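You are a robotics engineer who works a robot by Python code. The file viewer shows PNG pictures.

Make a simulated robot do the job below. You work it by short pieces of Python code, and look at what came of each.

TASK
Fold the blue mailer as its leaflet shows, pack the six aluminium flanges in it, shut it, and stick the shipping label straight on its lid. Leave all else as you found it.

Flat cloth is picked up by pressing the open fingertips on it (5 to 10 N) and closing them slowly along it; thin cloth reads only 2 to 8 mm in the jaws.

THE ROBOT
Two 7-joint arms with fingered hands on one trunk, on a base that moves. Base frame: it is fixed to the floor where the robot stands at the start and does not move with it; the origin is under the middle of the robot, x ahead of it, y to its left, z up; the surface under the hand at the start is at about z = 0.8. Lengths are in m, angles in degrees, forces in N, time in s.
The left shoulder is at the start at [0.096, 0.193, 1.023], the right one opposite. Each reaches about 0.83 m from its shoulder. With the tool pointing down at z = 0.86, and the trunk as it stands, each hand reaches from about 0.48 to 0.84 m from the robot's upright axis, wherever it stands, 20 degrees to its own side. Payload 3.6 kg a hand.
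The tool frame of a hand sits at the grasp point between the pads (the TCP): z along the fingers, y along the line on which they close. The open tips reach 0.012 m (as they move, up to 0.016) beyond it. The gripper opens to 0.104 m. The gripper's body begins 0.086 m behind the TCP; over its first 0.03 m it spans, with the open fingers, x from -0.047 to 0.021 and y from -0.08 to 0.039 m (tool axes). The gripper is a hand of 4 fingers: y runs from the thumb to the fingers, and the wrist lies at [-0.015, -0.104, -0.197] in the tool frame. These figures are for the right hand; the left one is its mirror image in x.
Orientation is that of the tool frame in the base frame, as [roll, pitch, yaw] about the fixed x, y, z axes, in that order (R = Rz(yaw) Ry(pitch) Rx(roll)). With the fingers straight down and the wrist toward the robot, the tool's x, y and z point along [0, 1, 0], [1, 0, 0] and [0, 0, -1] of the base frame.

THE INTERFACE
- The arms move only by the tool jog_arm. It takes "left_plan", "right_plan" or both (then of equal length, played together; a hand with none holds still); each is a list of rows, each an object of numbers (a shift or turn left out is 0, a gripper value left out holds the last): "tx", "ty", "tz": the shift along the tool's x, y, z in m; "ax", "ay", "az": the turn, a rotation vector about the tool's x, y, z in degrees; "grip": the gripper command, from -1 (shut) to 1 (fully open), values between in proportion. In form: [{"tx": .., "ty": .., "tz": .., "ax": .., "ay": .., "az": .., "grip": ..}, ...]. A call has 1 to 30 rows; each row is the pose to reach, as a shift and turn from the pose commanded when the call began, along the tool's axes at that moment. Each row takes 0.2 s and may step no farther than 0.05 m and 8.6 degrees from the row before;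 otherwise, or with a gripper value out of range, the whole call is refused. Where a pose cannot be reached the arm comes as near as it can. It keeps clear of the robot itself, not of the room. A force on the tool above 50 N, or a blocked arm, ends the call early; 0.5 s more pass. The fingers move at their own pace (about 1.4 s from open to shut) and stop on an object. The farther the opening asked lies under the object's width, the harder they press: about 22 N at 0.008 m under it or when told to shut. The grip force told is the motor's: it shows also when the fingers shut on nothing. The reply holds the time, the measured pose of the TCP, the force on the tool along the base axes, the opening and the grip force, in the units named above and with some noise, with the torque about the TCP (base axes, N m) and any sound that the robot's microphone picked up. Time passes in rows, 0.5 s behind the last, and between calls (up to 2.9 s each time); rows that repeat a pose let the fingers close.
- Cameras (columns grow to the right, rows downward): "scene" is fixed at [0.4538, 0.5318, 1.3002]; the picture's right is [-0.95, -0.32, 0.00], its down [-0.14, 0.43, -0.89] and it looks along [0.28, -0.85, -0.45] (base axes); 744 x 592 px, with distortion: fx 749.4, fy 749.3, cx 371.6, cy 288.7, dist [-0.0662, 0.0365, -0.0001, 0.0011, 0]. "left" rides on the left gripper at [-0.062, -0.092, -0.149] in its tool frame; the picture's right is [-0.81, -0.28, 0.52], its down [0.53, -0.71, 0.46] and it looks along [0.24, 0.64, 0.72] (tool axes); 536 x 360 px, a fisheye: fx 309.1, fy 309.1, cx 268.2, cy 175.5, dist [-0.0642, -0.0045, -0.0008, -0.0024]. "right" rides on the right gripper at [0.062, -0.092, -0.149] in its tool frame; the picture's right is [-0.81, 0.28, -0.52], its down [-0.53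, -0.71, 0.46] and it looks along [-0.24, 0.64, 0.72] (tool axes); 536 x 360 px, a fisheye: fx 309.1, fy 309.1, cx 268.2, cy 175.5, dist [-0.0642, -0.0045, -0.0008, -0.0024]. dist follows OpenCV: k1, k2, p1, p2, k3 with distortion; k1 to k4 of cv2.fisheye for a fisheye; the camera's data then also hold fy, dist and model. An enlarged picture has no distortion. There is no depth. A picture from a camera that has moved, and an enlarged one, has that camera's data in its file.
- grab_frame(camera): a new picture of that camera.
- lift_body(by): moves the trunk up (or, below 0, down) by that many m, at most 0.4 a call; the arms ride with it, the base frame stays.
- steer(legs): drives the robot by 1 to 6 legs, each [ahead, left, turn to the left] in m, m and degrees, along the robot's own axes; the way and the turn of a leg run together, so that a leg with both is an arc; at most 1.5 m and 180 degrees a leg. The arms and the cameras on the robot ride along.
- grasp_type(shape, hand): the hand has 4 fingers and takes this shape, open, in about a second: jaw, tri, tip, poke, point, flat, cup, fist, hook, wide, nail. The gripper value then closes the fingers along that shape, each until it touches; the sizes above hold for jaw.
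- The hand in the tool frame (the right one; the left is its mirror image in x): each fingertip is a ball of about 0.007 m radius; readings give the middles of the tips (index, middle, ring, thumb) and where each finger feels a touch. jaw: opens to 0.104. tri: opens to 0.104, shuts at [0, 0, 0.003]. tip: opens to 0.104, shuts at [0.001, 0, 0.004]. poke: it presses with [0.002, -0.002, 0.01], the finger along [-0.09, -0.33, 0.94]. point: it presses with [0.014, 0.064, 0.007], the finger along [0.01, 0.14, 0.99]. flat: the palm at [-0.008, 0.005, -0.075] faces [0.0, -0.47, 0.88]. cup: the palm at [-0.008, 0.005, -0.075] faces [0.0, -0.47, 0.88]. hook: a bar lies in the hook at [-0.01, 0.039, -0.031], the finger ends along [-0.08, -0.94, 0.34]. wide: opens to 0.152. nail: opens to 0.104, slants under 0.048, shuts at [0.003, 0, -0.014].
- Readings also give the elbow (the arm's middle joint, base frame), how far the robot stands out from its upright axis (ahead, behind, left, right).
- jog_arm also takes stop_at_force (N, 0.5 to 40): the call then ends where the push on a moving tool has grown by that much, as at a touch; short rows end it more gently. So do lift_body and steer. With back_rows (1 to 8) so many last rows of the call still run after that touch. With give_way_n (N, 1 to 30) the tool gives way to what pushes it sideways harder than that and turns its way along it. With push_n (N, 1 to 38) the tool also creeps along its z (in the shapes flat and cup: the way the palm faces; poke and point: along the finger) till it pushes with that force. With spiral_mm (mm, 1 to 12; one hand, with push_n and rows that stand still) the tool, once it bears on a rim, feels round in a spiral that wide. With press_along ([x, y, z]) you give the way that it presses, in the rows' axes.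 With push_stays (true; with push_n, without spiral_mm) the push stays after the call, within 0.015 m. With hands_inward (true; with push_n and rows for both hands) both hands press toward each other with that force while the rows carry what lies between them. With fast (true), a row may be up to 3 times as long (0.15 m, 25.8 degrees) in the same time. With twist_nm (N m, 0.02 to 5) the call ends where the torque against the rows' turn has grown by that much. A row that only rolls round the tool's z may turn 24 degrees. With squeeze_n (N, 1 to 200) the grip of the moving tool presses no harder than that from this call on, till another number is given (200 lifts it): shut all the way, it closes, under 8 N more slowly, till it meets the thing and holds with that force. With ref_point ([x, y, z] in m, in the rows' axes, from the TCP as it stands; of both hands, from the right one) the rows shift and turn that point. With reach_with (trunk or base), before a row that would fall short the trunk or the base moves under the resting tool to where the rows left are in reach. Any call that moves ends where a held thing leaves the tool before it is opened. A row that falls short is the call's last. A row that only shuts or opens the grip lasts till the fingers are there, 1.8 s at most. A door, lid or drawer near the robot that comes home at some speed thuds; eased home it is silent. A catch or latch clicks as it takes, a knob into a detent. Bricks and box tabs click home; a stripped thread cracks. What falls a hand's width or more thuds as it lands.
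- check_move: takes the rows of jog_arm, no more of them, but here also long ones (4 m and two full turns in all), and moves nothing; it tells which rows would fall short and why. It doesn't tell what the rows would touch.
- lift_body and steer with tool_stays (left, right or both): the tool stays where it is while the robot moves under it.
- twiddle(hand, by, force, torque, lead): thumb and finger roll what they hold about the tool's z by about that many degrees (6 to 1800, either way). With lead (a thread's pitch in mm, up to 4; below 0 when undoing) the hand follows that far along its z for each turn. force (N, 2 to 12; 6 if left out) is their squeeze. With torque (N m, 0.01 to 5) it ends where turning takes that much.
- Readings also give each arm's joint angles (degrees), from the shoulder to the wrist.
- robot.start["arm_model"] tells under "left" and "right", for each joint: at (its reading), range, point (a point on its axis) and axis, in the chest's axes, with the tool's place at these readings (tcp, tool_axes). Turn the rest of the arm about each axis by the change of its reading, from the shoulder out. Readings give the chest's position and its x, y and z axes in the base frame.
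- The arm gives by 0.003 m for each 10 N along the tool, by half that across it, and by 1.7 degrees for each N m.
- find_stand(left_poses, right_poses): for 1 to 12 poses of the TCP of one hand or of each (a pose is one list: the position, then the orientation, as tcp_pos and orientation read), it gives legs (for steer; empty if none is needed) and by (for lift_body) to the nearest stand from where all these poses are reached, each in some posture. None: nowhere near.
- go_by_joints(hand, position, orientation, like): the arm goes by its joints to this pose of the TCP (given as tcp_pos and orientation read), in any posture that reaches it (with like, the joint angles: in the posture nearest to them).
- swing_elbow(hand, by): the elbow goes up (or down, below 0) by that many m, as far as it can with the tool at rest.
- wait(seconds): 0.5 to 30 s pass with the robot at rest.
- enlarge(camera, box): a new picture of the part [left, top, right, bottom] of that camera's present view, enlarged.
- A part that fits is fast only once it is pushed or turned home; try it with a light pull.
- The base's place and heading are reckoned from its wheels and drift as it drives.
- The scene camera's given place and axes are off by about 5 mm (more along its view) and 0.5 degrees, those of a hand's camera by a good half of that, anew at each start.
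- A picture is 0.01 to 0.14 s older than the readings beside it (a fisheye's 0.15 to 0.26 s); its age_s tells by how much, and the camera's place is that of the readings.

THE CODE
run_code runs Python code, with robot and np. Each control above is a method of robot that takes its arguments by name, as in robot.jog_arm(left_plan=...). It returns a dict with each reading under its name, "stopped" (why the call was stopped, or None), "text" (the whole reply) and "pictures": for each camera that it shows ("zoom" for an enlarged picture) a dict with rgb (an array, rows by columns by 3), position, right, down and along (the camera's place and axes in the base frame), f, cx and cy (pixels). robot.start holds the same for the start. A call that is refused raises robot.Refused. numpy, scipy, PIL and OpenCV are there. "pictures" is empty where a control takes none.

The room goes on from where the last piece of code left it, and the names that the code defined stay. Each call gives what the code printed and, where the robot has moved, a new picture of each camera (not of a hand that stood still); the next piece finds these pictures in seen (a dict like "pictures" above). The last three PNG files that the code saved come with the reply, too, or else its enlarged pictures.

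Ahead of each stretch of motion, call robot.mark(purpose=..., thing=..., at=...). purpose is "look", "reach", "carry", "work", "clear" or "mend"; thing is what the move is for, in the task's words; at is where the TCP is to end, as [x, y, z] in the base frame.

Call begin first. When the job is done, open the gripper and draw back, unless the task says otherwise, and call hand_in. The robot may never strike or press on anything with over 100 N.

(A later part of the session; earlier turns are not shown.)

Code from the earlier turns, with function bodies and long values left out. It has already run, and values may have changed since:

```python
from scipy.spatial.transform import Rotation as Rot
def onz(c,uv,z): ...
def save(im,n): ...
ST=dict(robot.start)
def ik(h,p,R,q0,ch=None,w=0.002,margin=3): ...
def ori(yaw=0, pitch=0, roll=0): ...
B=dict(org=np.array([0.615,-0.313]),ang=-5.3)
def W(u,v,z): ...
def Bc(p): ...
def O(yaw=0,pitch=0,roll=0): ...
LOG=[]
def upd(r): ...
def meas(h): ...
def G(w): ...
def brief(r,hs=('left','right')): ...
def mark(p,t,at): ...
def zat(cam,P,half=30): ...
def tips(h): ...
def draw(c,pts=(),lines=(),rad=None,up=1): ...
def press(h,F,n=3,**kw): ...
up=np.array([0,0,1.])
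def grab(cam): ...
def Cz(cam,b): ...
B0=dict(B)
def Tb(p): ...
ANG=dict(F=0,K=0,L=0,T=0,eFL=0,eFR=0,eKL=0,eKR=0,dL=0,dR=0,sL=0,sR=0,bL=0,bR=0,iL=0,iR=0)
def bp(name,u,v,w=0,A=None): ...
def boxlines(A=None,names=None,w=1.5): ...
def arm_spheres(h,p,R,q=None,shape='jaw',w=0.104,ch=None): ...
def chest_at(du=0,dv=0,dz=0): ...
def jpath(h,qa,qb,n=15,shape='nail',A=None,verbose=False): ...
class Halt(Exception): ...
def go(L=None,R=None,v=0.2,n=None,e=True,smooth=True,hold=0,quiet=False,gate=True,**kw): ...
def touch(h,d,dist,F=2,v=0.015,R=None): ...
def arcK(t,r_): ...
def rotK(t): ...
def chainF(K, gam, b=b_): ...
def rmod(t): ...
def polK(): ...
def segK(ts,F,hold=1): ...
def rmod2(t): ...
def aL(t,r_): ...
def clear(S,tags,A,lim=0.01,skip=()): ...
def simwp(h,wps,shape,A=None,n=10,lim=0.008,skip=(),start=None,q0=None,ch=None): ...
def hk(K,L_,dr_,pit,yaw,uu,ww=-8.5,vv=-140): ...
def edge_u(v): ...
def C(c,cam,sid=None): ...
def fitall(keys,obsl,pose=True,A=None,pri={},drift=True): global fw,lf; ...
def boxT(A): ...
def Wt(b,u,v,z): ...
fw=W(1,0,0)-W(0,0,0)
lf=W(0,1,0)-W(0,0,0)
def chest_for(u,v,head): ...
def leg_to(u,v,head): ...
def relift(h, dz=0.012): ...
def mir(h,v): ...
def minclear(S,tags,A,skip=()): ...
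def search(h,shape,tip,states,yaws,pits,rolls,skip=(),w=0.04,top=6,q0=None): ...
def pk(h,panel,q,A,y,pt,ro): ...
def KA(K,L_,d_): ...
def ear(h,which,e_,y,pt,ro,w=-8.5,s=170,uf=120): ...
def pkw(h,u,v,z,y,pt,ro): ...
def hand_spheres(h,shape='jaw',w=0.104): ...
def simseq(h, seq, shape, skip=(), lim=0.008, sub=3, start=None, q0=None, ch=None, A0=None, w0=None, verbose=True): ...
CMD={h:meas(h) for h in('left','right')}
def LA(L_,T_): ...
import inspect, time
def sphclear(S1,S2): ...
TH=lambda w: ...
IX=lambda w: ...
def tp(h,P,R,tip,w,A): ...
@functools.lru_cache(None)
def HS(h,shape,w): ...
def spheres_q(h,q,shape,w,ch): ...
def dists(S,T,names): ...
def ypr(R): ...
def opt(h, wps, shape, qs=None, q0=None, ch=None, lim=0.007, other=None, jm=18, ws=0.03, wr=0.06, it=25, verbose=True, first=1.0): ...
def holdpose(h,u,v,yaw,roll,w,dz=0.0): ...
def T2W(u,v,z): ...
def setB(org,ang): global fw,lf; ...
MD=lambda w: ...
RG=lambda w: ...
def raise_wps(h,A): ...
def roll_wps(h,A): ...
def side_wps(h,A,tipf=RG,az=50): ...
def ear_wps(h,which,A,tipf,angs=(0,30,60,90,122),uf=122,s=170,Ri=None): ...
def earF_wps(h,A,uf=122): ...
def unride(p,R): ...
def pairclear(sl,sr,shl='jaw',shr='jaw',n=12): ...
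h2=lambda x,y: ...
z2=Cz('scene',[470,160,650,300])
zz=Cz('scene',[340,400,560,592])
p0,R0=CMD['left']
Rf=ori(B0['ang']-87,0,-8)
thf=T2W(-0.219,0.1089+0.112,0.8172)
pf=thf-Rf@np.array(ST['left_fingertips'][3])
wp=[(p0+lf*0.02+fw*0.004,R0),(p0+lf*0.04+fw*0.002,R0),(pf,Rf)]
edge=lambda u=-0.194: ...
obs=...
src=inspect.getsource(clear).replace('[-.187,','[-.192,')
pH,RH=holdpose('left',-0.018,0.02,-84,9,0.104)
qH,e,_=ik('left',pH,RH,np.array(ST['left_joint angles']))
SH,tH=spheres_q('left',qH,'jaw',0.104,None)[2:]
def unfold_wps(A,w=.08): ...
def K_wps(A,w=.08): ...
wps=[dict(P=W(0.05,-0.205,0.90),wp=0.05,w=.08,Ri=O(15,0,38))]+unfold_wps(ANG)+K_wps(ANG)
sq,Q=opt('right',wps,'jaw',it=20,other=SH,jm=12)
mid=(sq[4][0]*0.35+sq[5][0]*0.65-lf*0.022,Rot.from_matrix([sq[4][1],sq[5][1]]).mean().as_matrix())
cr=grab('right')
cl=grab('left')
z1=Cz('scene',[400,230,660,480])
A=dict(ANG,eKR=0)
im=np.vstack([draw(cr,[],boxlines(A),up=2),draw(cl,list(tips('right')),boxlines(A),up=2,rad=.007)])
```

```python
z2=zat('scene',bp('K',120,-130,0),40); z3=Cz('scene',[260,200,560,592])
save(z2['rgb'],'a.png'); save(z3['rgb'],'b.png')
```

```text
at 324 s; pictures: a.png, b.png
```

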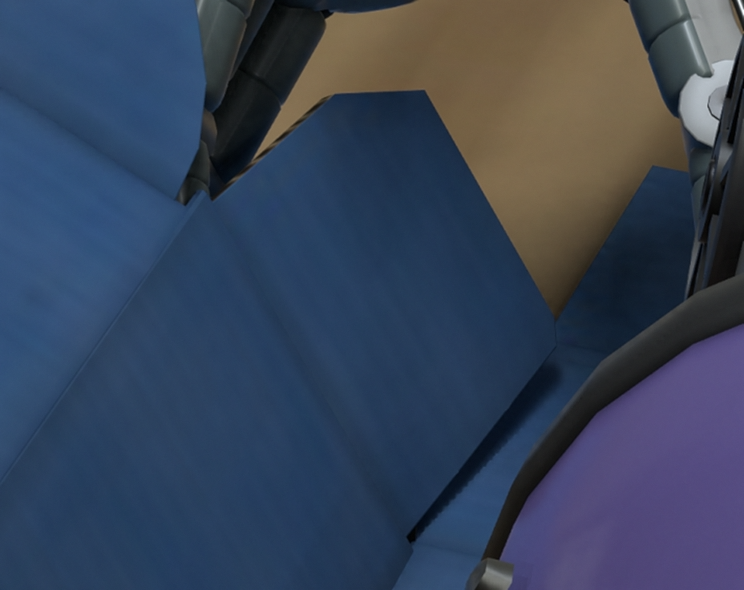

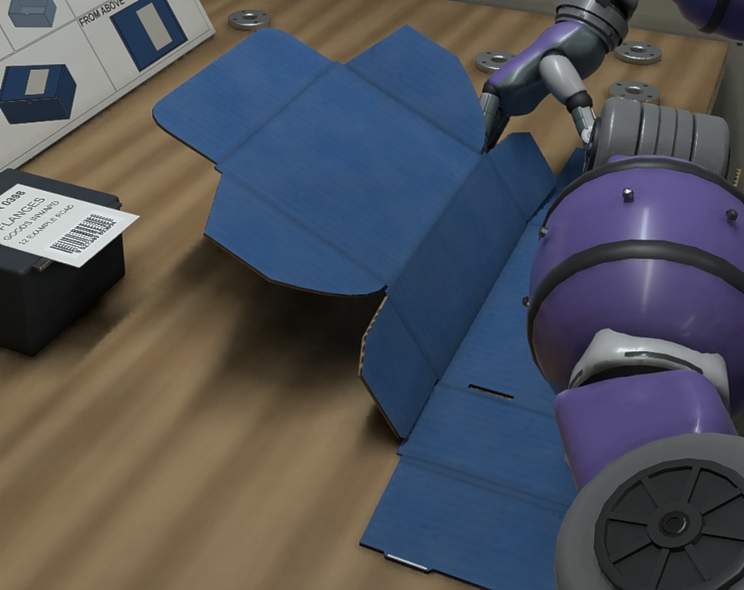

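```python
obs=[(z3,(360,543),'iL',(70.5,272.3,1.5)),(z3,(398,454),'sL',(77.5,193,1.5)),(z3,(406,25),'dR',(270,-172,1.5)),(z3,(205,233),'dL',(270,172,1.5)),(z3,(361,373),'eKL',(133,186.7,0)),(z3,(217,168),'L',(298,107,1.5)),(z3,(385,289),'K',(151.5,115,0)),
(z2,(204,192),'K',(151.5,-115,0)),(z2,(411,541),'K',(77,-115,1.5)),(z2,(424,91),'eKR',(133,-186.7,0)),(z2,(554,316),'eKR',(83,-186.7,0)),(z2,(652,167),'iR',(70.5,-272.3,1.5)),(z2,(333,95),'eKR',(145.5,-163,0))]
ANG['eKR']=10
fitall(['K','L','eKR','dR'],obs,drift=False)
T_=boxT(ANG)['K']; print([((t-T_[:3,3])@T_[:3,:3]*1000).round(1) for t in tips('right')])
for l in LOG[-3:]: print({k:v for k,v in l.items() if 'force' in k or 'torque' in k})
```

```text
{'K': 55.3, 'L': -30.7, 'eKR': 10.2, 'dR': 34.8} pose [ 0.4794 -0.1889] -6.59 soff [-0.001  -0.0003 -0.0041] res mm [0.8 2.  0.  0.6 0.8 0.9 2.3 0.9 1.1 0.6 0.4 1.8 0.9]
[array([ 130.3, -101.6,   -4.3]), array([ 119.5, -111.9,  -11.2]), array([ 110.7, -126.8,  -16.3]), array([ 104.4, -123.4,   81.9])]
{'left_contact_force': [-3.8, 3.0, 23.9], 'left_mean force': [-2.42, 1.73, 15.82], 'left_ft_torque': [0.34, -0.02, 0.12], 'left_finger_force': 0.0, 'right_contact_force': [0.7, 1.2, -0.4], 'right_mean force': [0.0, 0.03, 0.03], 'right_ft_torque': [0.0, -0.02, 0.0], 'right_finger_force': 0.0}
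{'left_contact_force': [-2.0, 2.8, 26.2], 'left_ft_torque': [0.31, -0.09, 0.32], 'left_finger_force': 0.1, 'right_contact_force': [-3.7, -0.3, 3.4], 'right_ft_torque': [0.01, 0.15, 0.02], 'right_finger_force': 0.0}
{'left_contact_force': [-2.5, -0.6, 25.9], 'left_ft_torque': [0.22, -0.05, 0.23], 'left_finger_force': 0.0, 'right_contact_force': [-0.4, 0.1, -1.2], 'right_ft_torque': [0.01, 0.03, -0.01], 'right_finger_force': 0.1}
at 324 s; pictures: none, as the robot has not moved
```

```python
SH=spheres_q('left',np.array(ST['left_joint angles']),'jaw',0.104,None)[2]
def K_wps(A,w=.08):
    return [dict(P=bp('K',133,-100,-8.5,A2),tip=IX(w),w=w,A=A2,Ri=O(12,A2['K']-90,50)) for A2 in(dict(A,K=72,L=-29),dict(A,K=92,L=-27),dict(A,K=108,L=-26,eKR=6),dict(A,K=124,L=-25,eKR=2))]
sk,Q=opt('right',K_wps(ANG),'jaw',it=20,other=SH,jm=12)
q,wst,em=simseq('right',sk,'jaw',lim=0.006)
press('left',34,n=1,push_stays=True)
mark('work','blue mailer',sk[-1][0])
go(R=[x[:2] for x in sk[:2]],v=0.08)
r=go(R=[x[:2] for x in sk[2:]],v=0.025,e=False,stop_at_force=7)
cr=grab('right'); cl=grab('left'); z1=Cz('scene',[330,100,660,592]); A=sk[-1][3]
save(draw(z1,list(tips('right')),boxlines(A),rad=.007),'a.png')
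im=np.vstack([draw(cr,[],boxlines(A),up=2),draw(cl,list(tips('right')),boxlines(A),up=2,rad=.007)]); save(im,'c.png')
```

```text
0 [  58. -117.  860.] [ 14. -12.  52.] [70, 49, -40, 87, 102, -63, 17] err 0.0 pen 0.0
1 [  40. -121.  854.] [18.  2. 51.] [60, 50, -31, 91, 107, -58, 0] err 0.0 pen 0.0
2 [  27. -123.  844.] [22. 15. 46.] [49, 49, -22, 94, 110, -54, -19] err 0.0 pen 0.0
3 [  16. -127.  835.] [29. 21. 37.] [45, 50, -20, 97, 110, -53, -30] err 0.1 pen 0.2
cost 1.8
right ikerr 0.0000 [46, 51, -22, 97, 112, -52, -31] {'index/K': (-2, 0.3), 'middle/K': (2, 0.3), 'index/L': (4, 0.3), 'index/eKR': (0, 0.3), 'middle/eKR': (3, 0.3), 'index/dR': (3, 0.3)}
L uvz [-19.   18.6 811.5] ypr [-84.9   1.4   9.6] F [-3.6  0.8 31.3] w 0.0934 gf 0.1 q [85, 36, -73, 117, 57, -59, -7] elb [-0.12  0.4   0.98]
  t | 326.6 | left_still pressing with: 34 | left_touch: [-, [0.0069, 0.0618, 0.0118], -, [-0.0024, -0.0672, 0.0064]] | right_touch: [[0.0102, 0.0422, -0.0201], -, -, -] | left joints allow a turn about the tool's z of: [190.0, -140.0]
R uvz [  39.8 -120.1  855.8] ypr [18.1  1.7 50.9] F [ 2.9 -1.   0.4] w 0.0817 gf 0.1 q [61, 52, -33, 92, 108, -56, 0] elb [-0.29 -0.37  0.96]
  t | 329.5 | left_still pressing with: 34 | left_touch: [-, [0.0073, 0.0608, 0.0112], -, [-0.004, -0.0676, 0.0067]] | right_touch: [[0.0081, 0.0437, 0.0048], -, -, -] | right joints allow a turn about the tool's z of: [160.0, -80.0]
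Traceback (most recent call last):
  File "code125", line 10, in <module>
    r=go(R=[x[:2] for x in sk[2:]],v=0.025,e=False,stop_at_force=7)
  File "code46", line 4, in go
    pl=plan(L,R,v,n,e,smooth,CMD)
  File "code16", line 46, in plan
    assert n<=30,n
           ^^^^^
AssertionError: 31
at 330 s; pictures: scene, right
```

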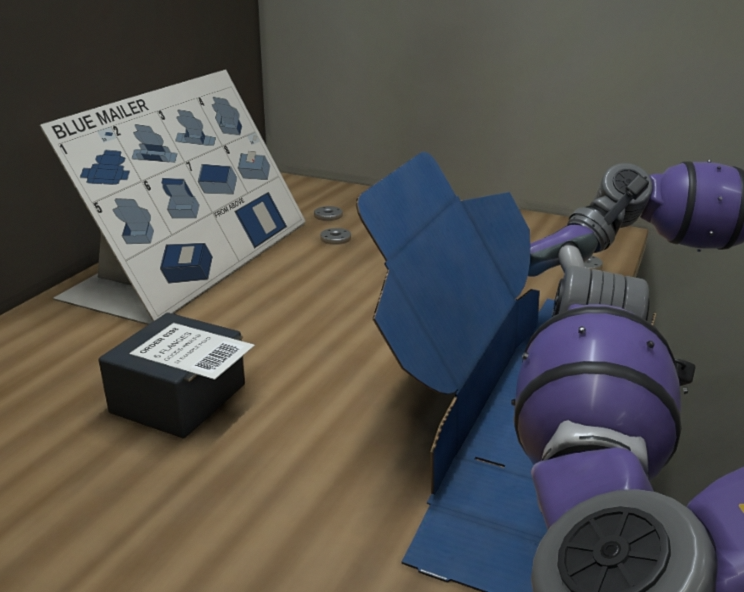

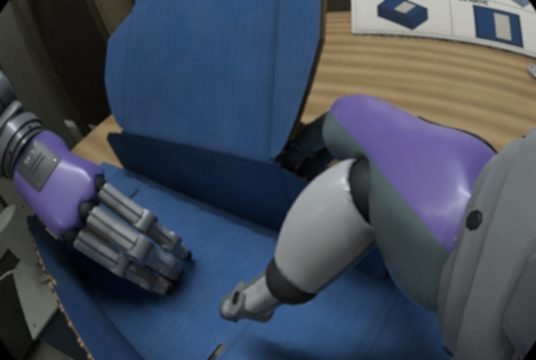

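```python
r=go(R=[x[:2] for x in sk[2:]],n=8,e=False,stop_at_force=7)
brief(ST|{'text':''},['left'])
cr=grab('right'); cl=grab('left'); z1=Cz('scene',[330,100,660,592]); A=sk[-1][3]
save(draw(z1,list(tips('right')),boxlines(A),rad=.007),'a.png')
im=np.vstack([draw(cr,[],boxlines(A),up=2),draw(cl,list(tips('right')),boxlines(A),up=2,rad=.007)]); save(im,'c.png')
```

```text
R uvz [  18.  -126.7  839.1] ypr [28.1 21.9 36.9] F [7.3 1.2 6.4] w 0.0835 gf 0.0 q [46, 52, -22, 97, 112, -50, -30] elb [-0.34 -0.36  0.94]
  t | 334.3 | left_still pressing with: 34 | left_touch: [[-0.0068, 0.059, 0.0096], [0.0066, 0.0619, 0.0107], -, [-0.0035, -0.0671, 0.007]] | right_touch: [[0.0088, 0.0476, 0.0052], [-0.0092, 0.0425, 0.0064], -, -] | right joints allow a turn about the tool's z of: [190.0, -140.0]
L uvz [-17.5  18.1 813.2] ypr [-85.    1.7   9.8] F [-5.2  3.2 36.1] w 0.0957 gf 0.1 q [85, 36, -73, 117, 57, -58, -7] elb [-0.12  0.4   0.98]
  t | 334.3 |
at 336 s; pictures: scene, right, a.png, c.png
```

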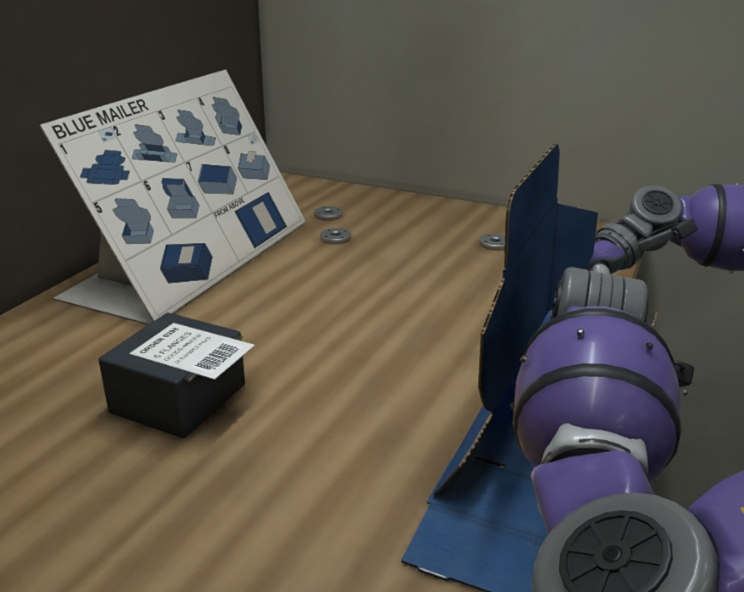

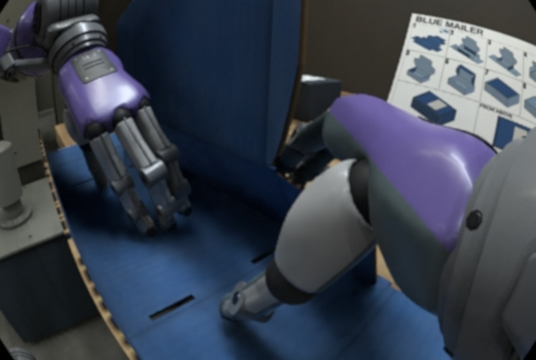

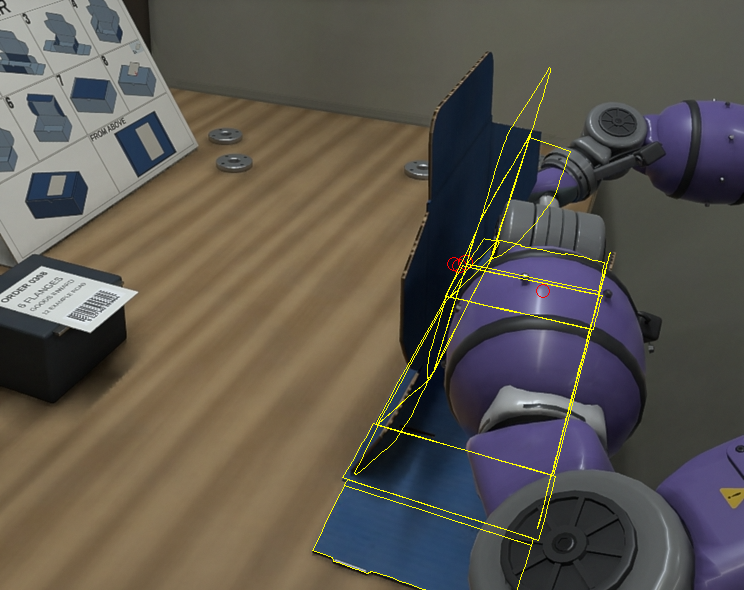

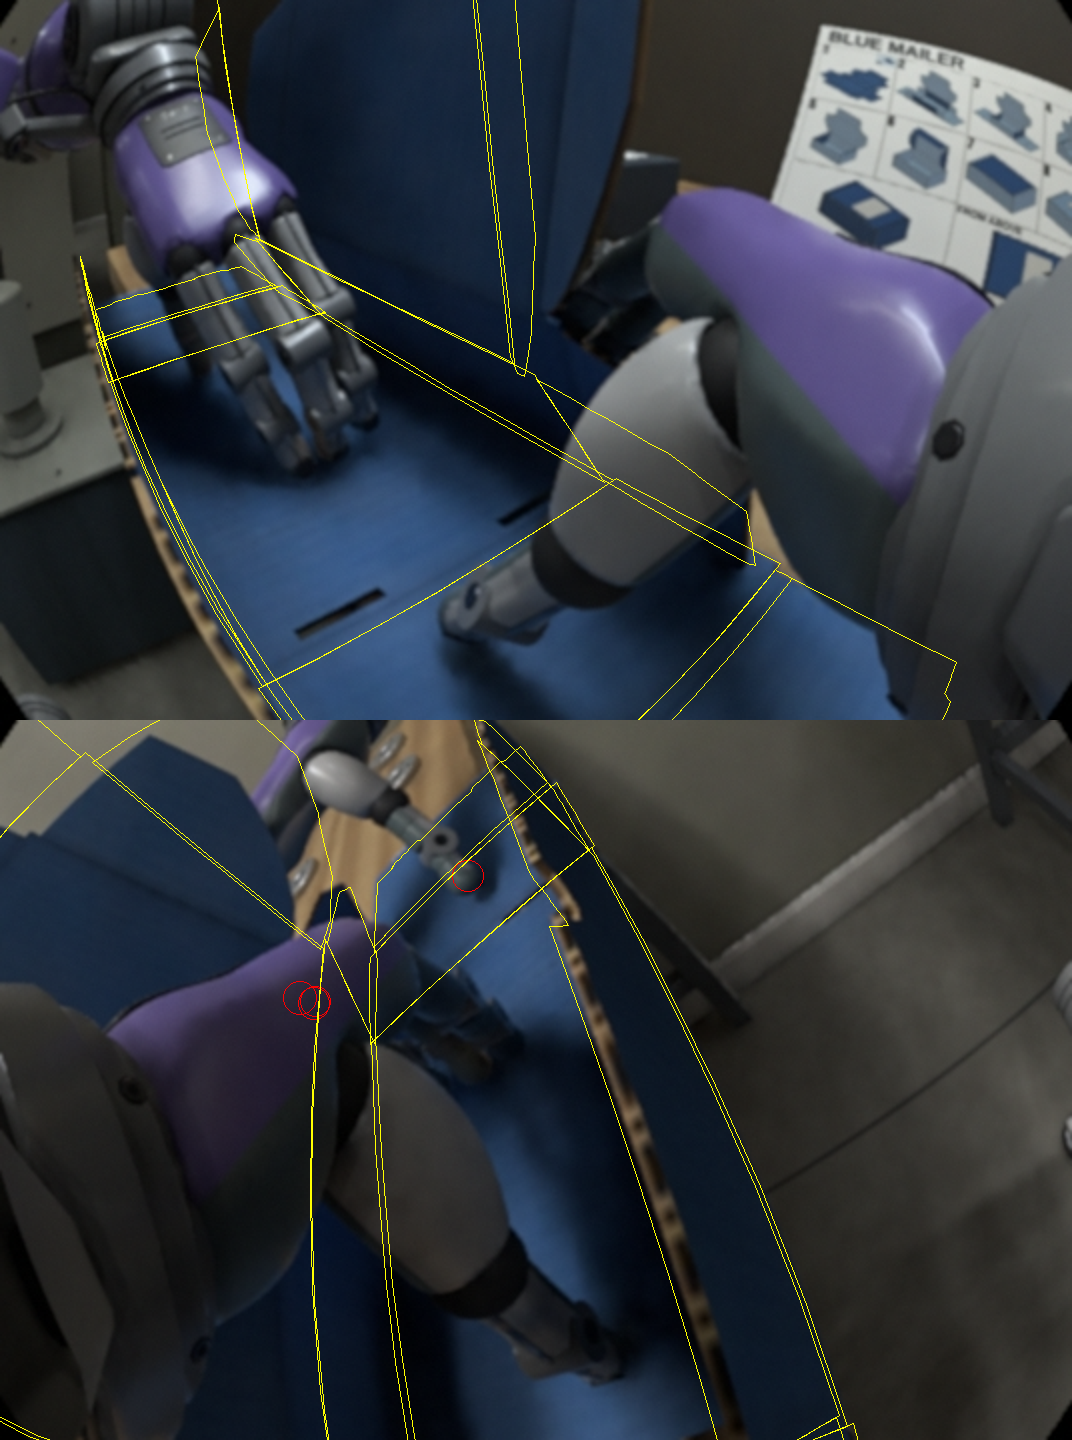

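```python
z3=zat('scene',bp('K',120,150,0,dict(ANG,K=114)),60); save(z3['rgb'],'a.png')
z4=zat('right',bp('eKR',90,-170,0,dict(ANG,K=114)),60); save(z4['rgb'],'b.png')
```

```text
at 340 s; pictures: a.png, b.png
```

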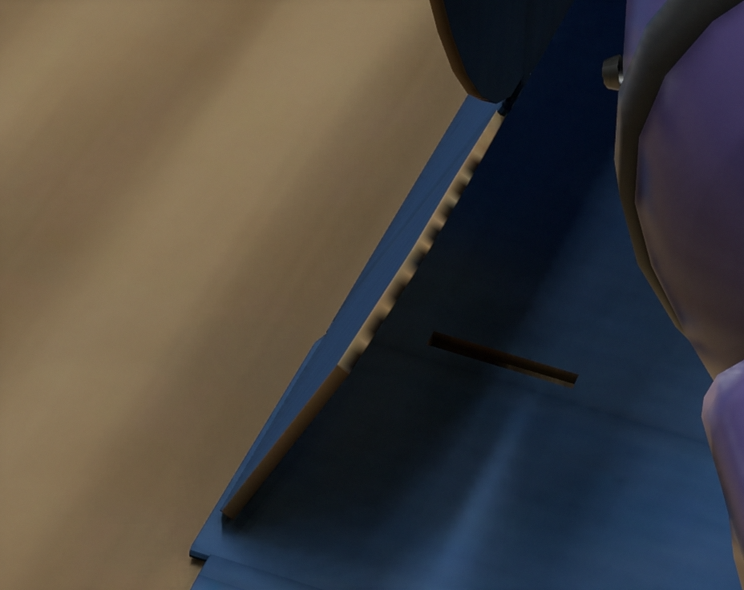

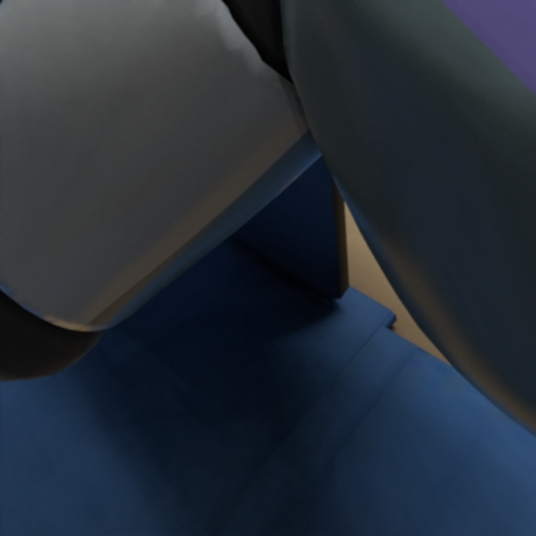

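```python
A=dict(ANG,K=114,eKR=8)
obs=[(z3,(191,553),'sL',(77.5,193,1.5)),(z3,(343,368),'eKL',(133,186.7,0)),(z3,(228,515),'eKL',(83,186.7,0)),(z3,(504,112),'eKL',(149,117,0)),(z4,(395,320),'sR',(77.5,-193,1.5)),(z4,(346,289),'eKR',(83,-186.7,0))]
fitall(['K','eKL','eKR'],obs,A=A,drift=False)
T_=boxT(A)['K']; print([((t-T_[:3,3])@T_[:3,:3]*1000).round(1) for t in tips('right')], ST['right_touch'])
p,R=meas('right'); print([((p+R@np.array(t)-T_[:3,3])@T_[:3,:3]*1000).round(1) for t in ST['right_touch'] if t])
Sl,tl=arm_spheres('left',*meas('left'),ST['left_joint angles'],'jaw',0.104)
for K_ in(114,120,124): print(K_,clear(Sl,tl,dict(A,K=K_,L=-25),0.03,skip=('floor','table')))
```

```text
{'K': 115.8, 'eKL': 0.1, 'eKR': 0.3} pose [ 0.4767 -0.1891] -7.9 soff [-0.001  -0.0003 -0.0041] res mm [1.6 0.7 0.3 0.9 1.1 0.1]
[array([135.4, -96.8, -12.1]), array([ 120.8, -107.8,  -14. ]), array([ 111.7, -120.7,  -19.7]), array([ 131.7, -145. ,   73.5])] [[0.0088, 0.0476, 0.0052], [-0.0092, 0.0425, 0.0064], None, None]
[array([135.8, -95.4,  -7.4]), array([ 121.5, -107.5,   -7.6])]
114 {'ring/K': 21, 'ring/L': 21, 'palm/L': 27}
120 {'ring/K': 14, 'ring/L': 14, 'palm/L': 16, 'wrist/L': 27, 'drum/L': 17, 'drum/T': 19, 'wrist/dL': 30, 'drum/dL': 14}
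124 {'middle/K': 29, 'ring/K': 9, 'middle/L': 29, 'ring/L': 8, 'palm/L': 8, 'wrist/L': 15, 'drum/L': 3, 'wrist/T': 19, 'drum/T': 5, 'palm/dL': 30, 'wrist/dL': 16, 'drum/dL': 1}
at 340 s; pictures: none, as the robot has not moved
```

```python
A2=dict(A,K=120); d=boxT(A2)['K'][:3,2]   # inner normal of the wall
p0,R0=CMD['right']
r=go(R=[(p0+d*0.009,R0)],n=3,e=False,stop_at_force=6)
z3=zat('scene',bp('K',120,150,0,dict(ANG,K=114)),60); save(draw(z3,[],boxlines(dict(A,K=124))),'a.png')
brief(ST|{'text':''},['left'])
```

```text
R uvz [  15.1 -126.7  831.8] ypr [29.9 21.7 37.1] F [ 3.2 -0.3  4.4] w 0.0826 gf 0.0 q [44, 52, -22, 98, 113, -50, -32] elb [-0.33 -0.37  0.94]
  t | 343.6 | left_still pressing with: 34 | left_touch: [-, [0.0065, 0.0624, 0.0109], -, [-0.0038, -0.0677, 0.0069]] | right_touch: [[0.0071, 0.0437, 0.0065], -, -, [-0.0052, -0.0509, 0.0115]] | right joints allow a turn about the tool's z of: [190.0, -140.0]
L uvz [-16.5  18.5 812.2] ypr [-84.1   1.4   9.7] F [-4.4  1.7 33.3] w 0.0925 gf 0.0 q [85, 36, -73, 117, 57, -59, -7] elb [-0.12  0.4   0.98]
  t | 343.6 |
at 345 s; pictures: scene, right, a.png
```

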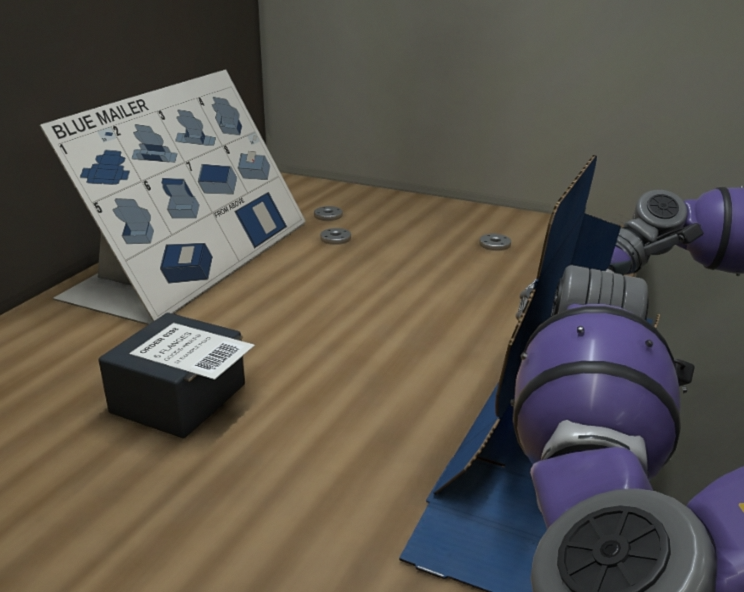

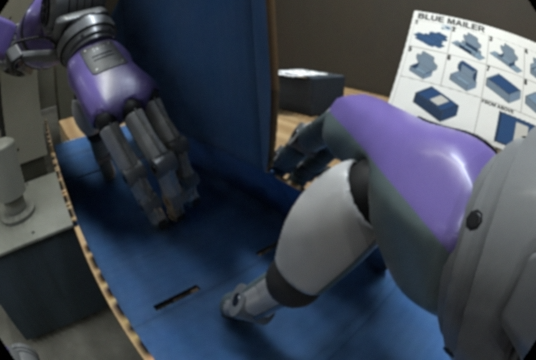

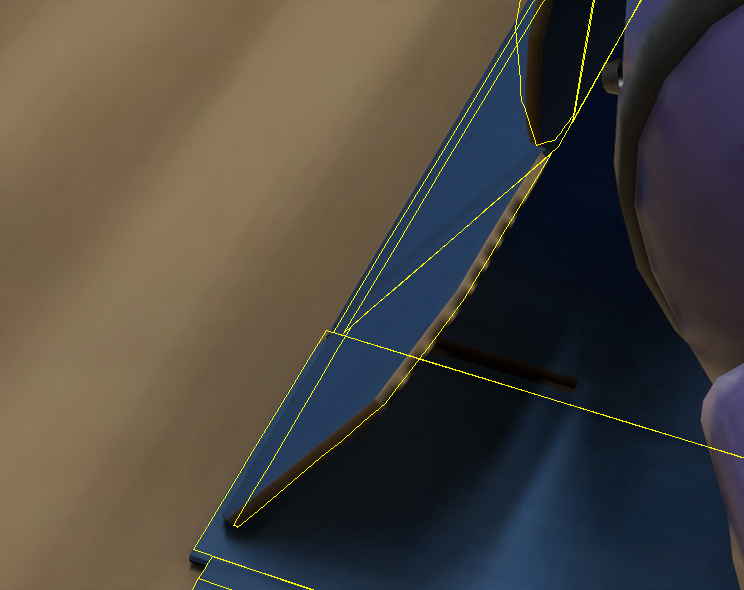

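```python
Aover=dict(ANG,K=124,L=-25,eKR=0); ANG.update(K=89,L=-27,eKR=1,eKL=1)
SH=spheres_q('left',np.array(ST['left_joint angles']),'jaw',0.104,None)[2]
w=.08
wps=[dict(P=bp('K',133,-102,-8.5,dict(ANG,K=106,L=-26)),tip=IX(w),w=w,A=dict(ANG,K=106,L=-26),Ri=O(22,14,46)),
dict(P=bp('K',130,-118,-20,ANG),tip=IX(w),w=w,Ri=O(20,4,48)),
dict(P=bp('K',128,-190,-28,ANG),tip=IX(.06),w=.06,wp=0.3,Ri=O(30,15,38)),
dict(P=bp('K',126,-212,-22,ANG),tip=IX(.02),w=.02,wp=0.3,Ri=O(45,28,22))]
wps+=ear_wps('right','K',ANG,IX(0))
sq,Q=opt('right',wps,'jaw',it=20,other=SH,jm=12)
q,wst,em=simseq('right',sq[:5],'jaw',lim=0.006,A0=Aover)
```

```text
0 [  36. -131.  839.] [33. 23. 34.] [50, 50, -23, 93, 112, -54, -34] err 0.0 pen 0.0
1 [  66. -149.  836.] [35. 23. 31.] [57, 47, -25, 84, 111, -59, -39] err 0.0 pen 0.0
2 [  81. -216.  838.] [36. 23. 27.] [61, 48, -23, 73, 114, -67, -48] err 0.0 pen 0.0
3 [  91. -227.  844.] [40. 25. 25.] [66, 46, -23, 66, 115, -72, -54] err 0.0 pen 0.0
4 [  95. -179.  844.] [47. 28. 25.] [68, 42, -27, 65, 116, -73, -58] err 0.0 pen 0.2
5 [  57. -176.  844.] [45. 31. 26.] [58, 47, -22, 77, 121, -68, -57] err 0.0 pen 0.0
6 [  33. -159.  844.] [42. 33. 28.] [49, 50, -20, 88, 124, -59, -56] err 0.0 pen 0.0
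7 [  21. -133.  844.] [36. 34. 28.] [41, 53, -20, 98, 125, -47, -54] err 0.0 pen 0.0
8 [  24. -102.  843.] [29. 36. 29.] [38, 53, -23, 106, 121, -32, -49] err 0.1 pen 0.2
cost 1.4
right ikerr 0.0000 [68, 41, -25, 65, 114, -74, -57] {'index/K': (-2, 0.3), 'middle/K': (2, 0.3), 'middle/eKR': (4, 0.3), 'index/eKR': (5, 1.0), 'thumb/eKR': (5, 5.0)}
at 345 s; pictures: none, as the robot has not moved
```

```python
gw=lambda w:-1.0 if w<=0 else G(w)
mark('reach','blue mailer',sq[4][0])
go(R=[(x[0],x[1],gw(x[2])) for x in sq[:5]],v=0.13,hold=2)
z3=Cz('scene',[330,110,660,592]); z2=zat('scene',bp('K',120,-130,0),45); cr=grab('right')
save(draw(z3,[],boxlines(ANG)),'a.png'); save(draw(z2,list(tips('right')),boxlines(ANG),rad=.007),'b.png'); save(draw(cr,[],boxlines(ANG),up=2),'c.png')
```

```text
R uvz [  94.2 -179.5  842.7] ypr [47.1 28.2 24.9] F [ 0.3 -0.2 -0.1] w 0.008 gf 0.1 q [67, 41, -24, 65, 114, -74, -57] elb [-0.24 -0.33  0.95]
  t | 349.0 | left_mean force: [-3.16, 1.79, 32.54] | left_still pressing with: 34 | left_touch: [[-0.0072, 0.058, 0.0089], [0.0067, 0.0614, 0.0108], -, [-0.0044, -0.0677, 0.007]] | right_mean force: [0.01, -0.13, -0.29] | right joints allow a turn about the tool's z of: [200.0, -40.0]
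at 351 s; pictures: scene, right, a.png, b.png, c.png
```

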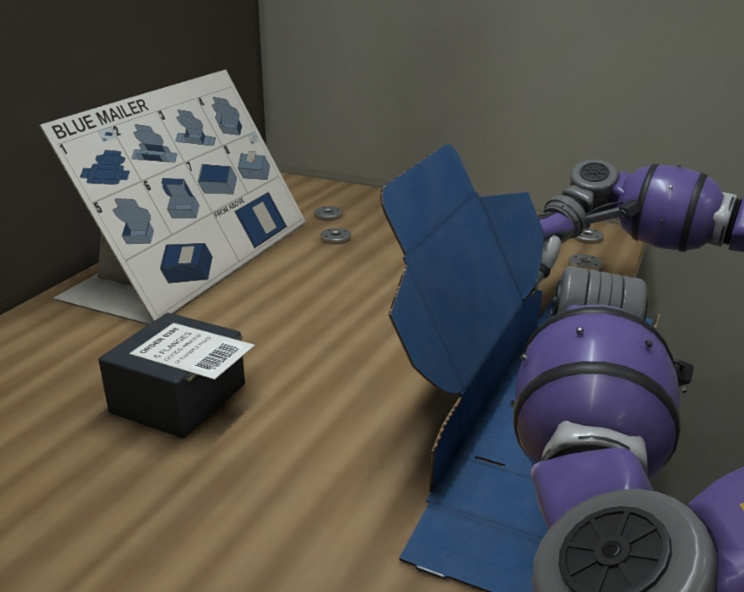

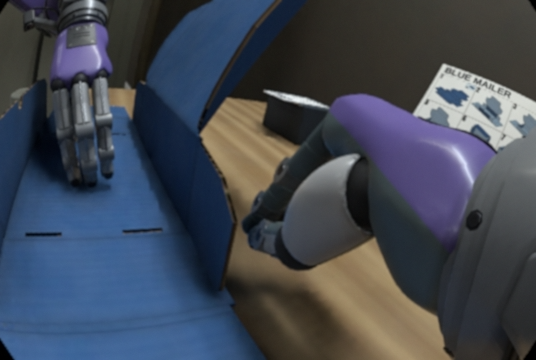

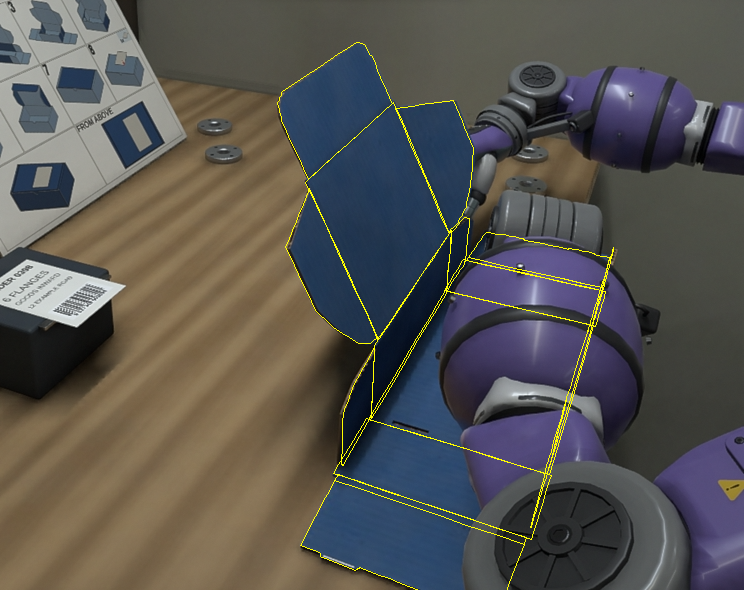

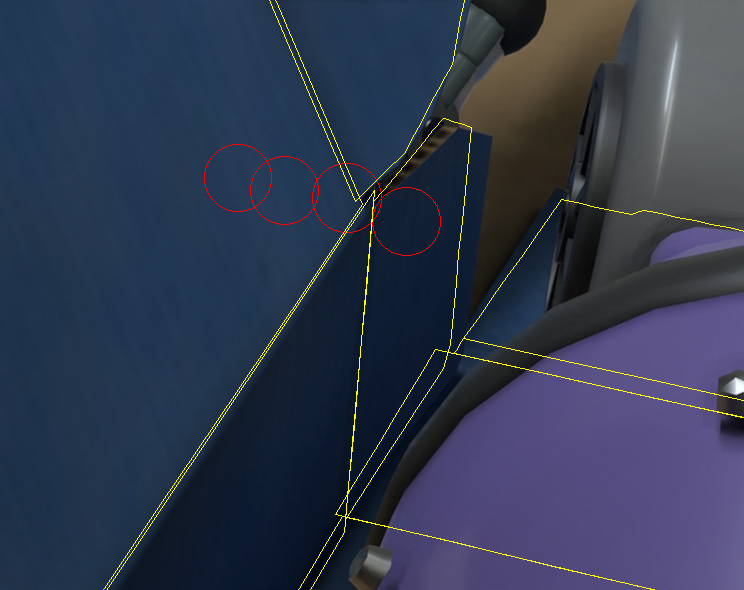

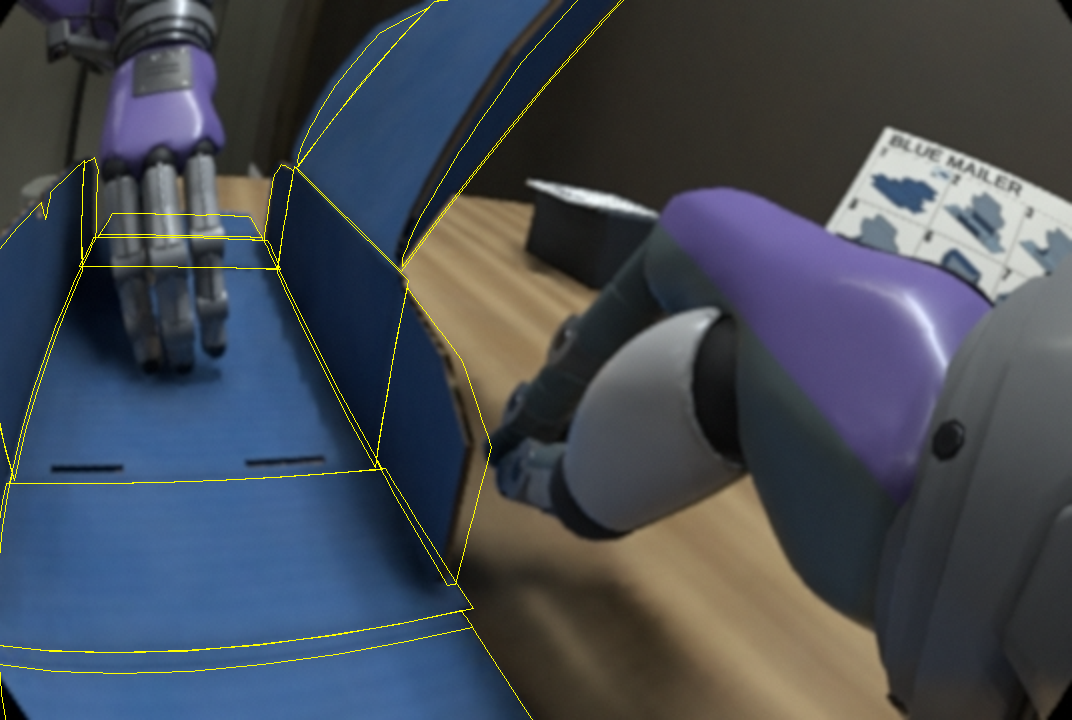

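```python
ANG.update(K=89.5,eKR=6)
w1=ear_wps('right','K',ANG,IX(0),angs=(6,20,45,70,98,125),uf=118)[1:]
A4=dict(ANG,eKR=93)
w2=[dict(P=bp('eKR',120,-168,-22,A4),tip=IX(0),w=0.,A=A4,wp=0.5,Ri=O(40,35,25)),dict(P=W(-0.02,-0.205,0.85),tip=IX(0),w=0.,A=A4,wp=0.3,Ri=O(55,35,18)),dict(P=W(-0.085,-0.215,0.85),tip=RG(0),w=0.,A=A4,wp=0.3,Ri=O(60,35,14))]
w3=earF_wps('right',A4,uf=118)
sq,Q=opt('right',w1+w2+w3,'jaw',it=16,other=SH,jm=12)
q,wst,em=simseq('right',sq[:9],'jaw',lim=0.006)
```

```text
0 [  67. -179.  840.] [53. 31. 22.] [63, 43, -22, 69, 117, -76, -63] err 0.0 pen 0.1
1 [  45. -169.  840.] [53. 34. 22.] [56, 45, -19, 76, 120, -73, -63] err 0.0 pen 0.0
2 [  29. -151.  840.] [50. 36. 22.] [49, 46, -17, 85, 122, -66, -63] err 0.1 pen 0.0
3 [  21. -125.  840.] [43. 38. 22.] [41, 47, -16, 96, 120, -52, -59] err 0.2 pen 0.0
4 [ 25. -99. 840.] [32. 39. 22.] [33, 48, -16, 108, 111, -33, -50] err 0.3 pen 0.5
5 [  22. -144.  842.] [43. 38. 17.] [36, 47, -10, 99, 116, -51, -58] err 0.1 pen 0.0
6 [ -19. -215.  848.] [52. 36. 14.] [32, 51, 1, 93, 122, -68, -67] err 0.1 pen 0.0
7 [-113. -212.  850.] [63. 36. 13.] [15, 51, 16, 102, 125, -80, -72] err 0.0 pen 0.0
8 [-124. -169.  840.] [71. 39.  7.] [14, 45, 13, 108, 122, -79, -76] err 0.1 pen 0.2
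9 [ -83. -167.  837.] [75. 42. -3.] [21, 43, 10, 103, 121, -77, -83] err 0.1 pen 0.1
10 [ -57. -152.  836.] [80. 40. -5.] [29, 43, 2, 100, 119, -77, -83] err 0.2 pen 0.0
11 [ -28. -130.  842.] [ 88.  41. -10.] [40, 40, -5, 94, 118, -80, -87] err 0.1 pen 0.2
12 [ -24. -103.  842.] [112.  43. -14.] [57, 36, -19, 78, 121, -98, -97] err 0.1 pen 0.2
cost 5.0
right ikerr 0.0000 [12, 52, 10, 108, 128, -74, -80] {'index/eKR': (-4, 4.7), 'thumb/eKR': (3, 1.0), 'middle/eKR': (-1, 4.7), 'ring/eFR': (6, 8.7)}
at 351 s; pictures: none, as the robot has not moved
```

```python
mark('work','blue mailer',sq[4][0])
go(R=[x[:2] for x in sq[:5]],v=0.12)
cr0=grab('right'); save(draw(cr0,[],boxlines(sq[4][3]),up=2),'a.png')
mark('reach','blue mailer',sq[8][0])
go(R=[x[:2] for x in sq[5:9]],v=0.18)
z3=Cz('scene',[430,220,660,440]); cr=grab('right'); cl=grab('left')
save(draw(z3,[],boxlines(A4)),'b.png'); save(np.vstack([draw(cr,[],boxlines(A4),up=2),draw(cl,list(tips('right')),boxlines(A4),up=2,rad=.007)]),'c.png')
```

```text
R uvz [ 23.4 -99.2 840.9] ypr [31.7 39.6 21.6] F [-0.9 -0.5  0.6] w 0.0 gf 22.3 q [32, 48, -15, 109, 110, -33, -49] elb [-0.37 -0.35  0.91]
  t | 354.7 | left_still pressing with: 34 | left_touch: [[-0.0092, 0.0588, 0.0093], -, -, [-0.0046, -0.0679, 0.006]] | right joints allow a turn about the tool's z of: [10.0, -160.0]
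R uvz [-124.4 -169.4  837.6] ypr [70.8 38.8  6.9] F [0.7 0.7 0.5] w 0.0 gf 21.4 q [11, 55, 8, 108, 130, -71, -82] elb [-0.44 -0.38  0.95]
  t | 358.1 | left_still pressing with: 34 | left_touch: [[-0.0086, 0.0597, 0.0088], -, -, [-0.0039, -0.068, 0.0059]] | right joints allow a turn about the tool's z of: [60.0, -130.0]
at 360 s; pictures: scene, right, a.png, b.png, c.png
```

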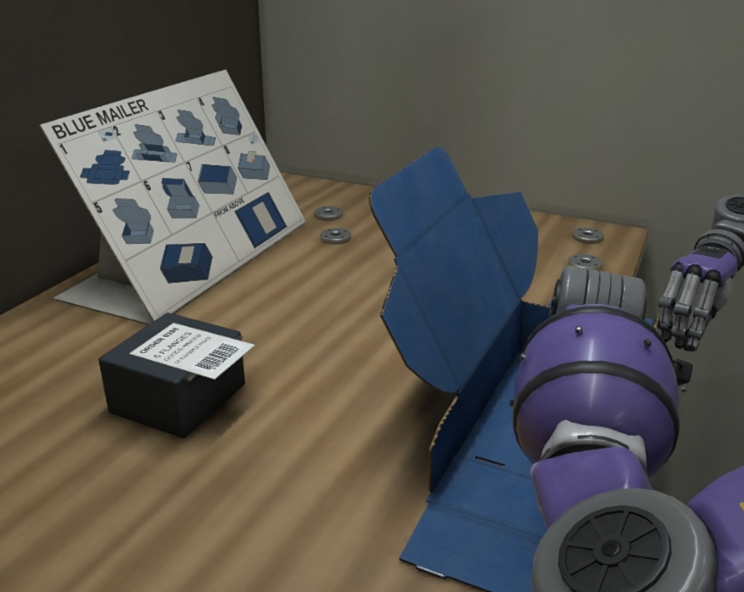

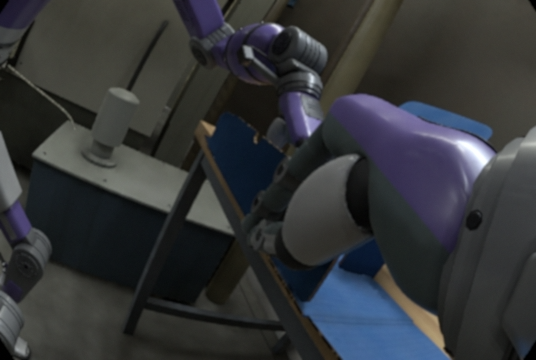

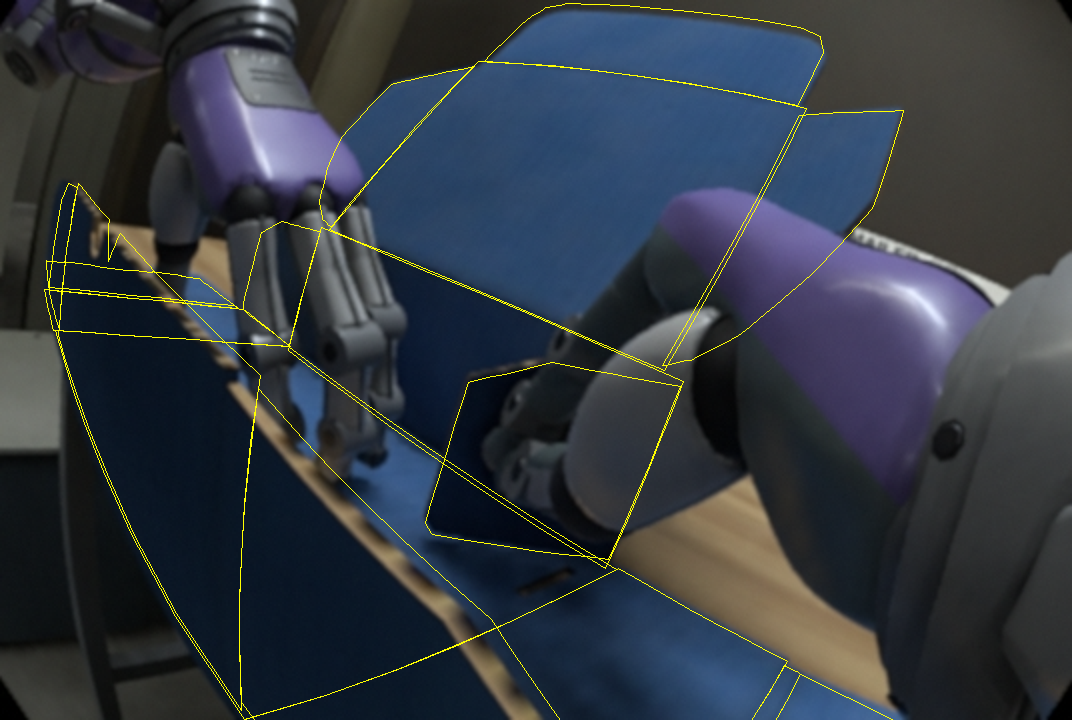

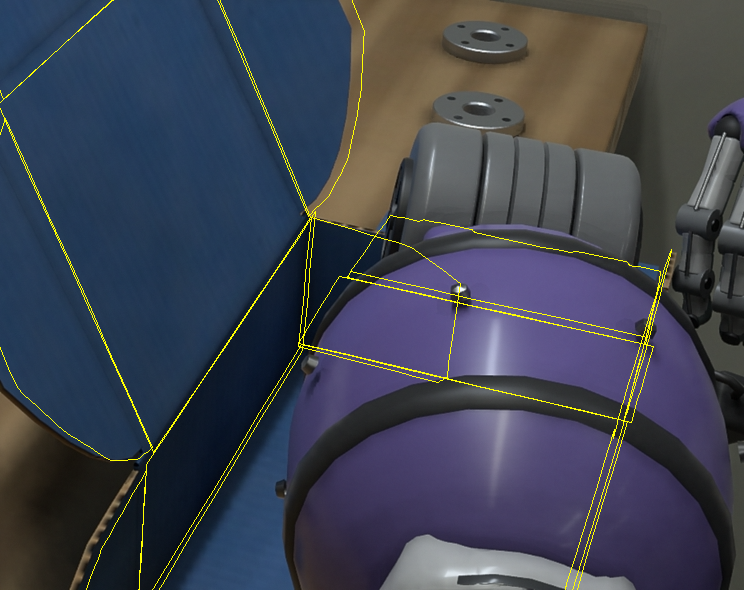

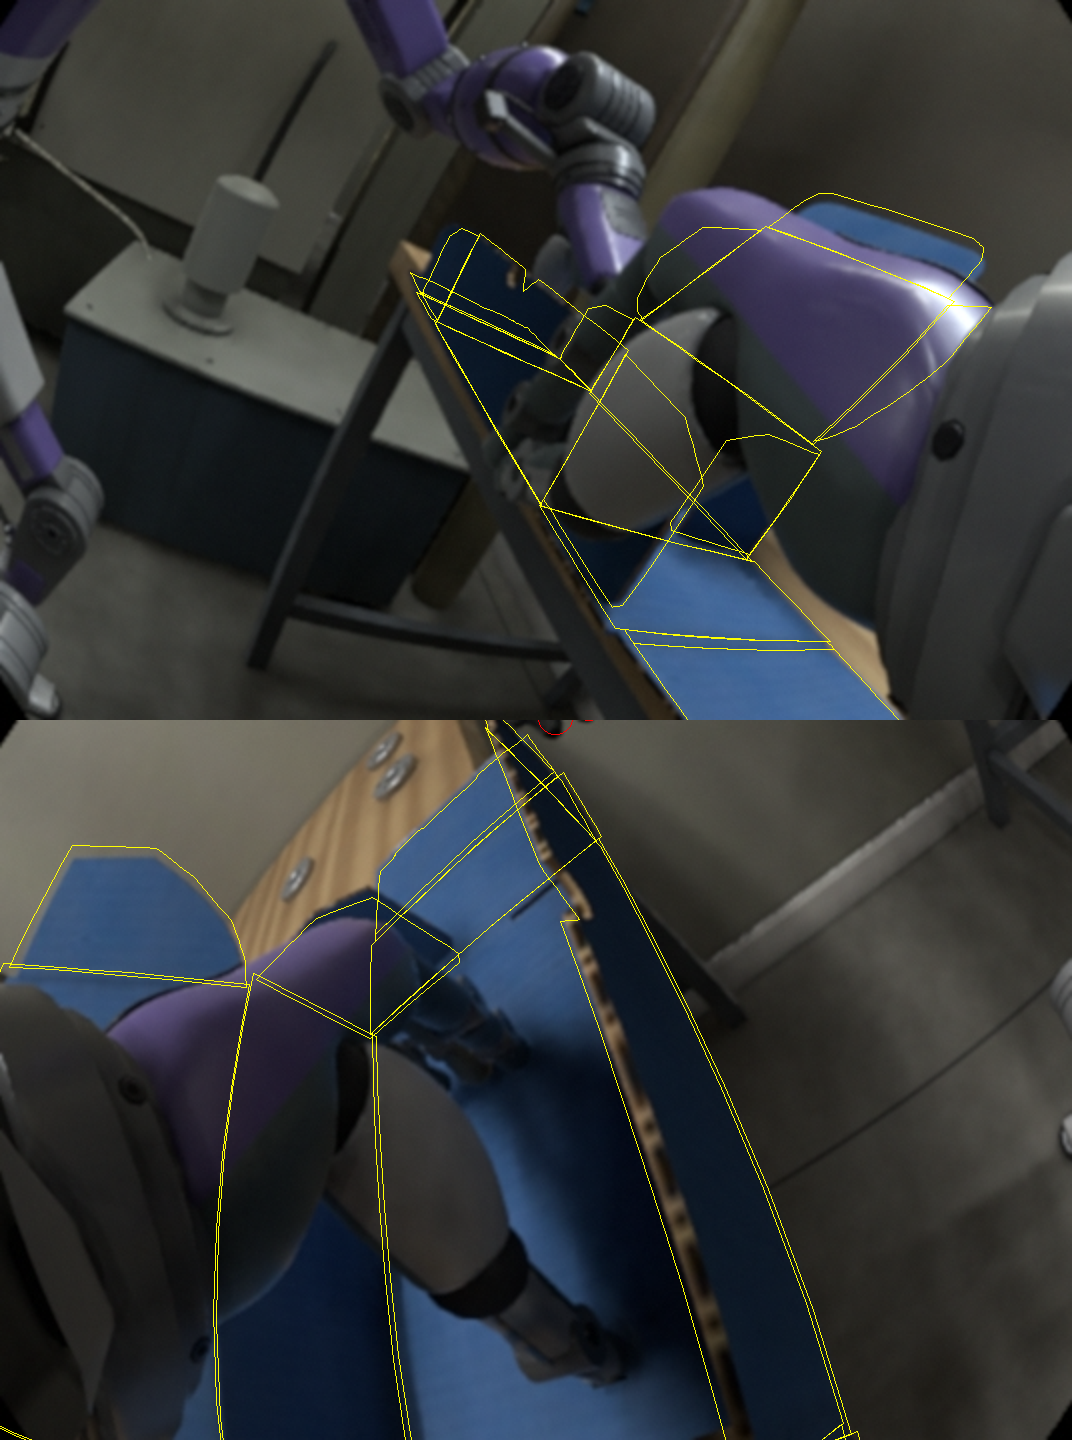

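```python
z1=zat('left',bp('eKR',100,-170,0,A4),45); z2=zat('right',bp('eKR',85,-160,0,A4),45)
Ls=lambda n,angs,A=A4:sum([boxlines(dict(A,**{n:a}),[n]) for a in angs],[])
save(draw(z1,[],Ls('eKR',[90])+boxlines(A4,['sR'])),'a.png'); save(draw(z2,[],Ls('eKR',[90])+boxlines(A4,['sR'])),'b.png')
save(np.clip(z1['rgb'].astype(float)*1.8,0,255).astype(np.uint8),'c.png')
```

```text
at 364 s; pictures: a.png, b.png, c.png
```

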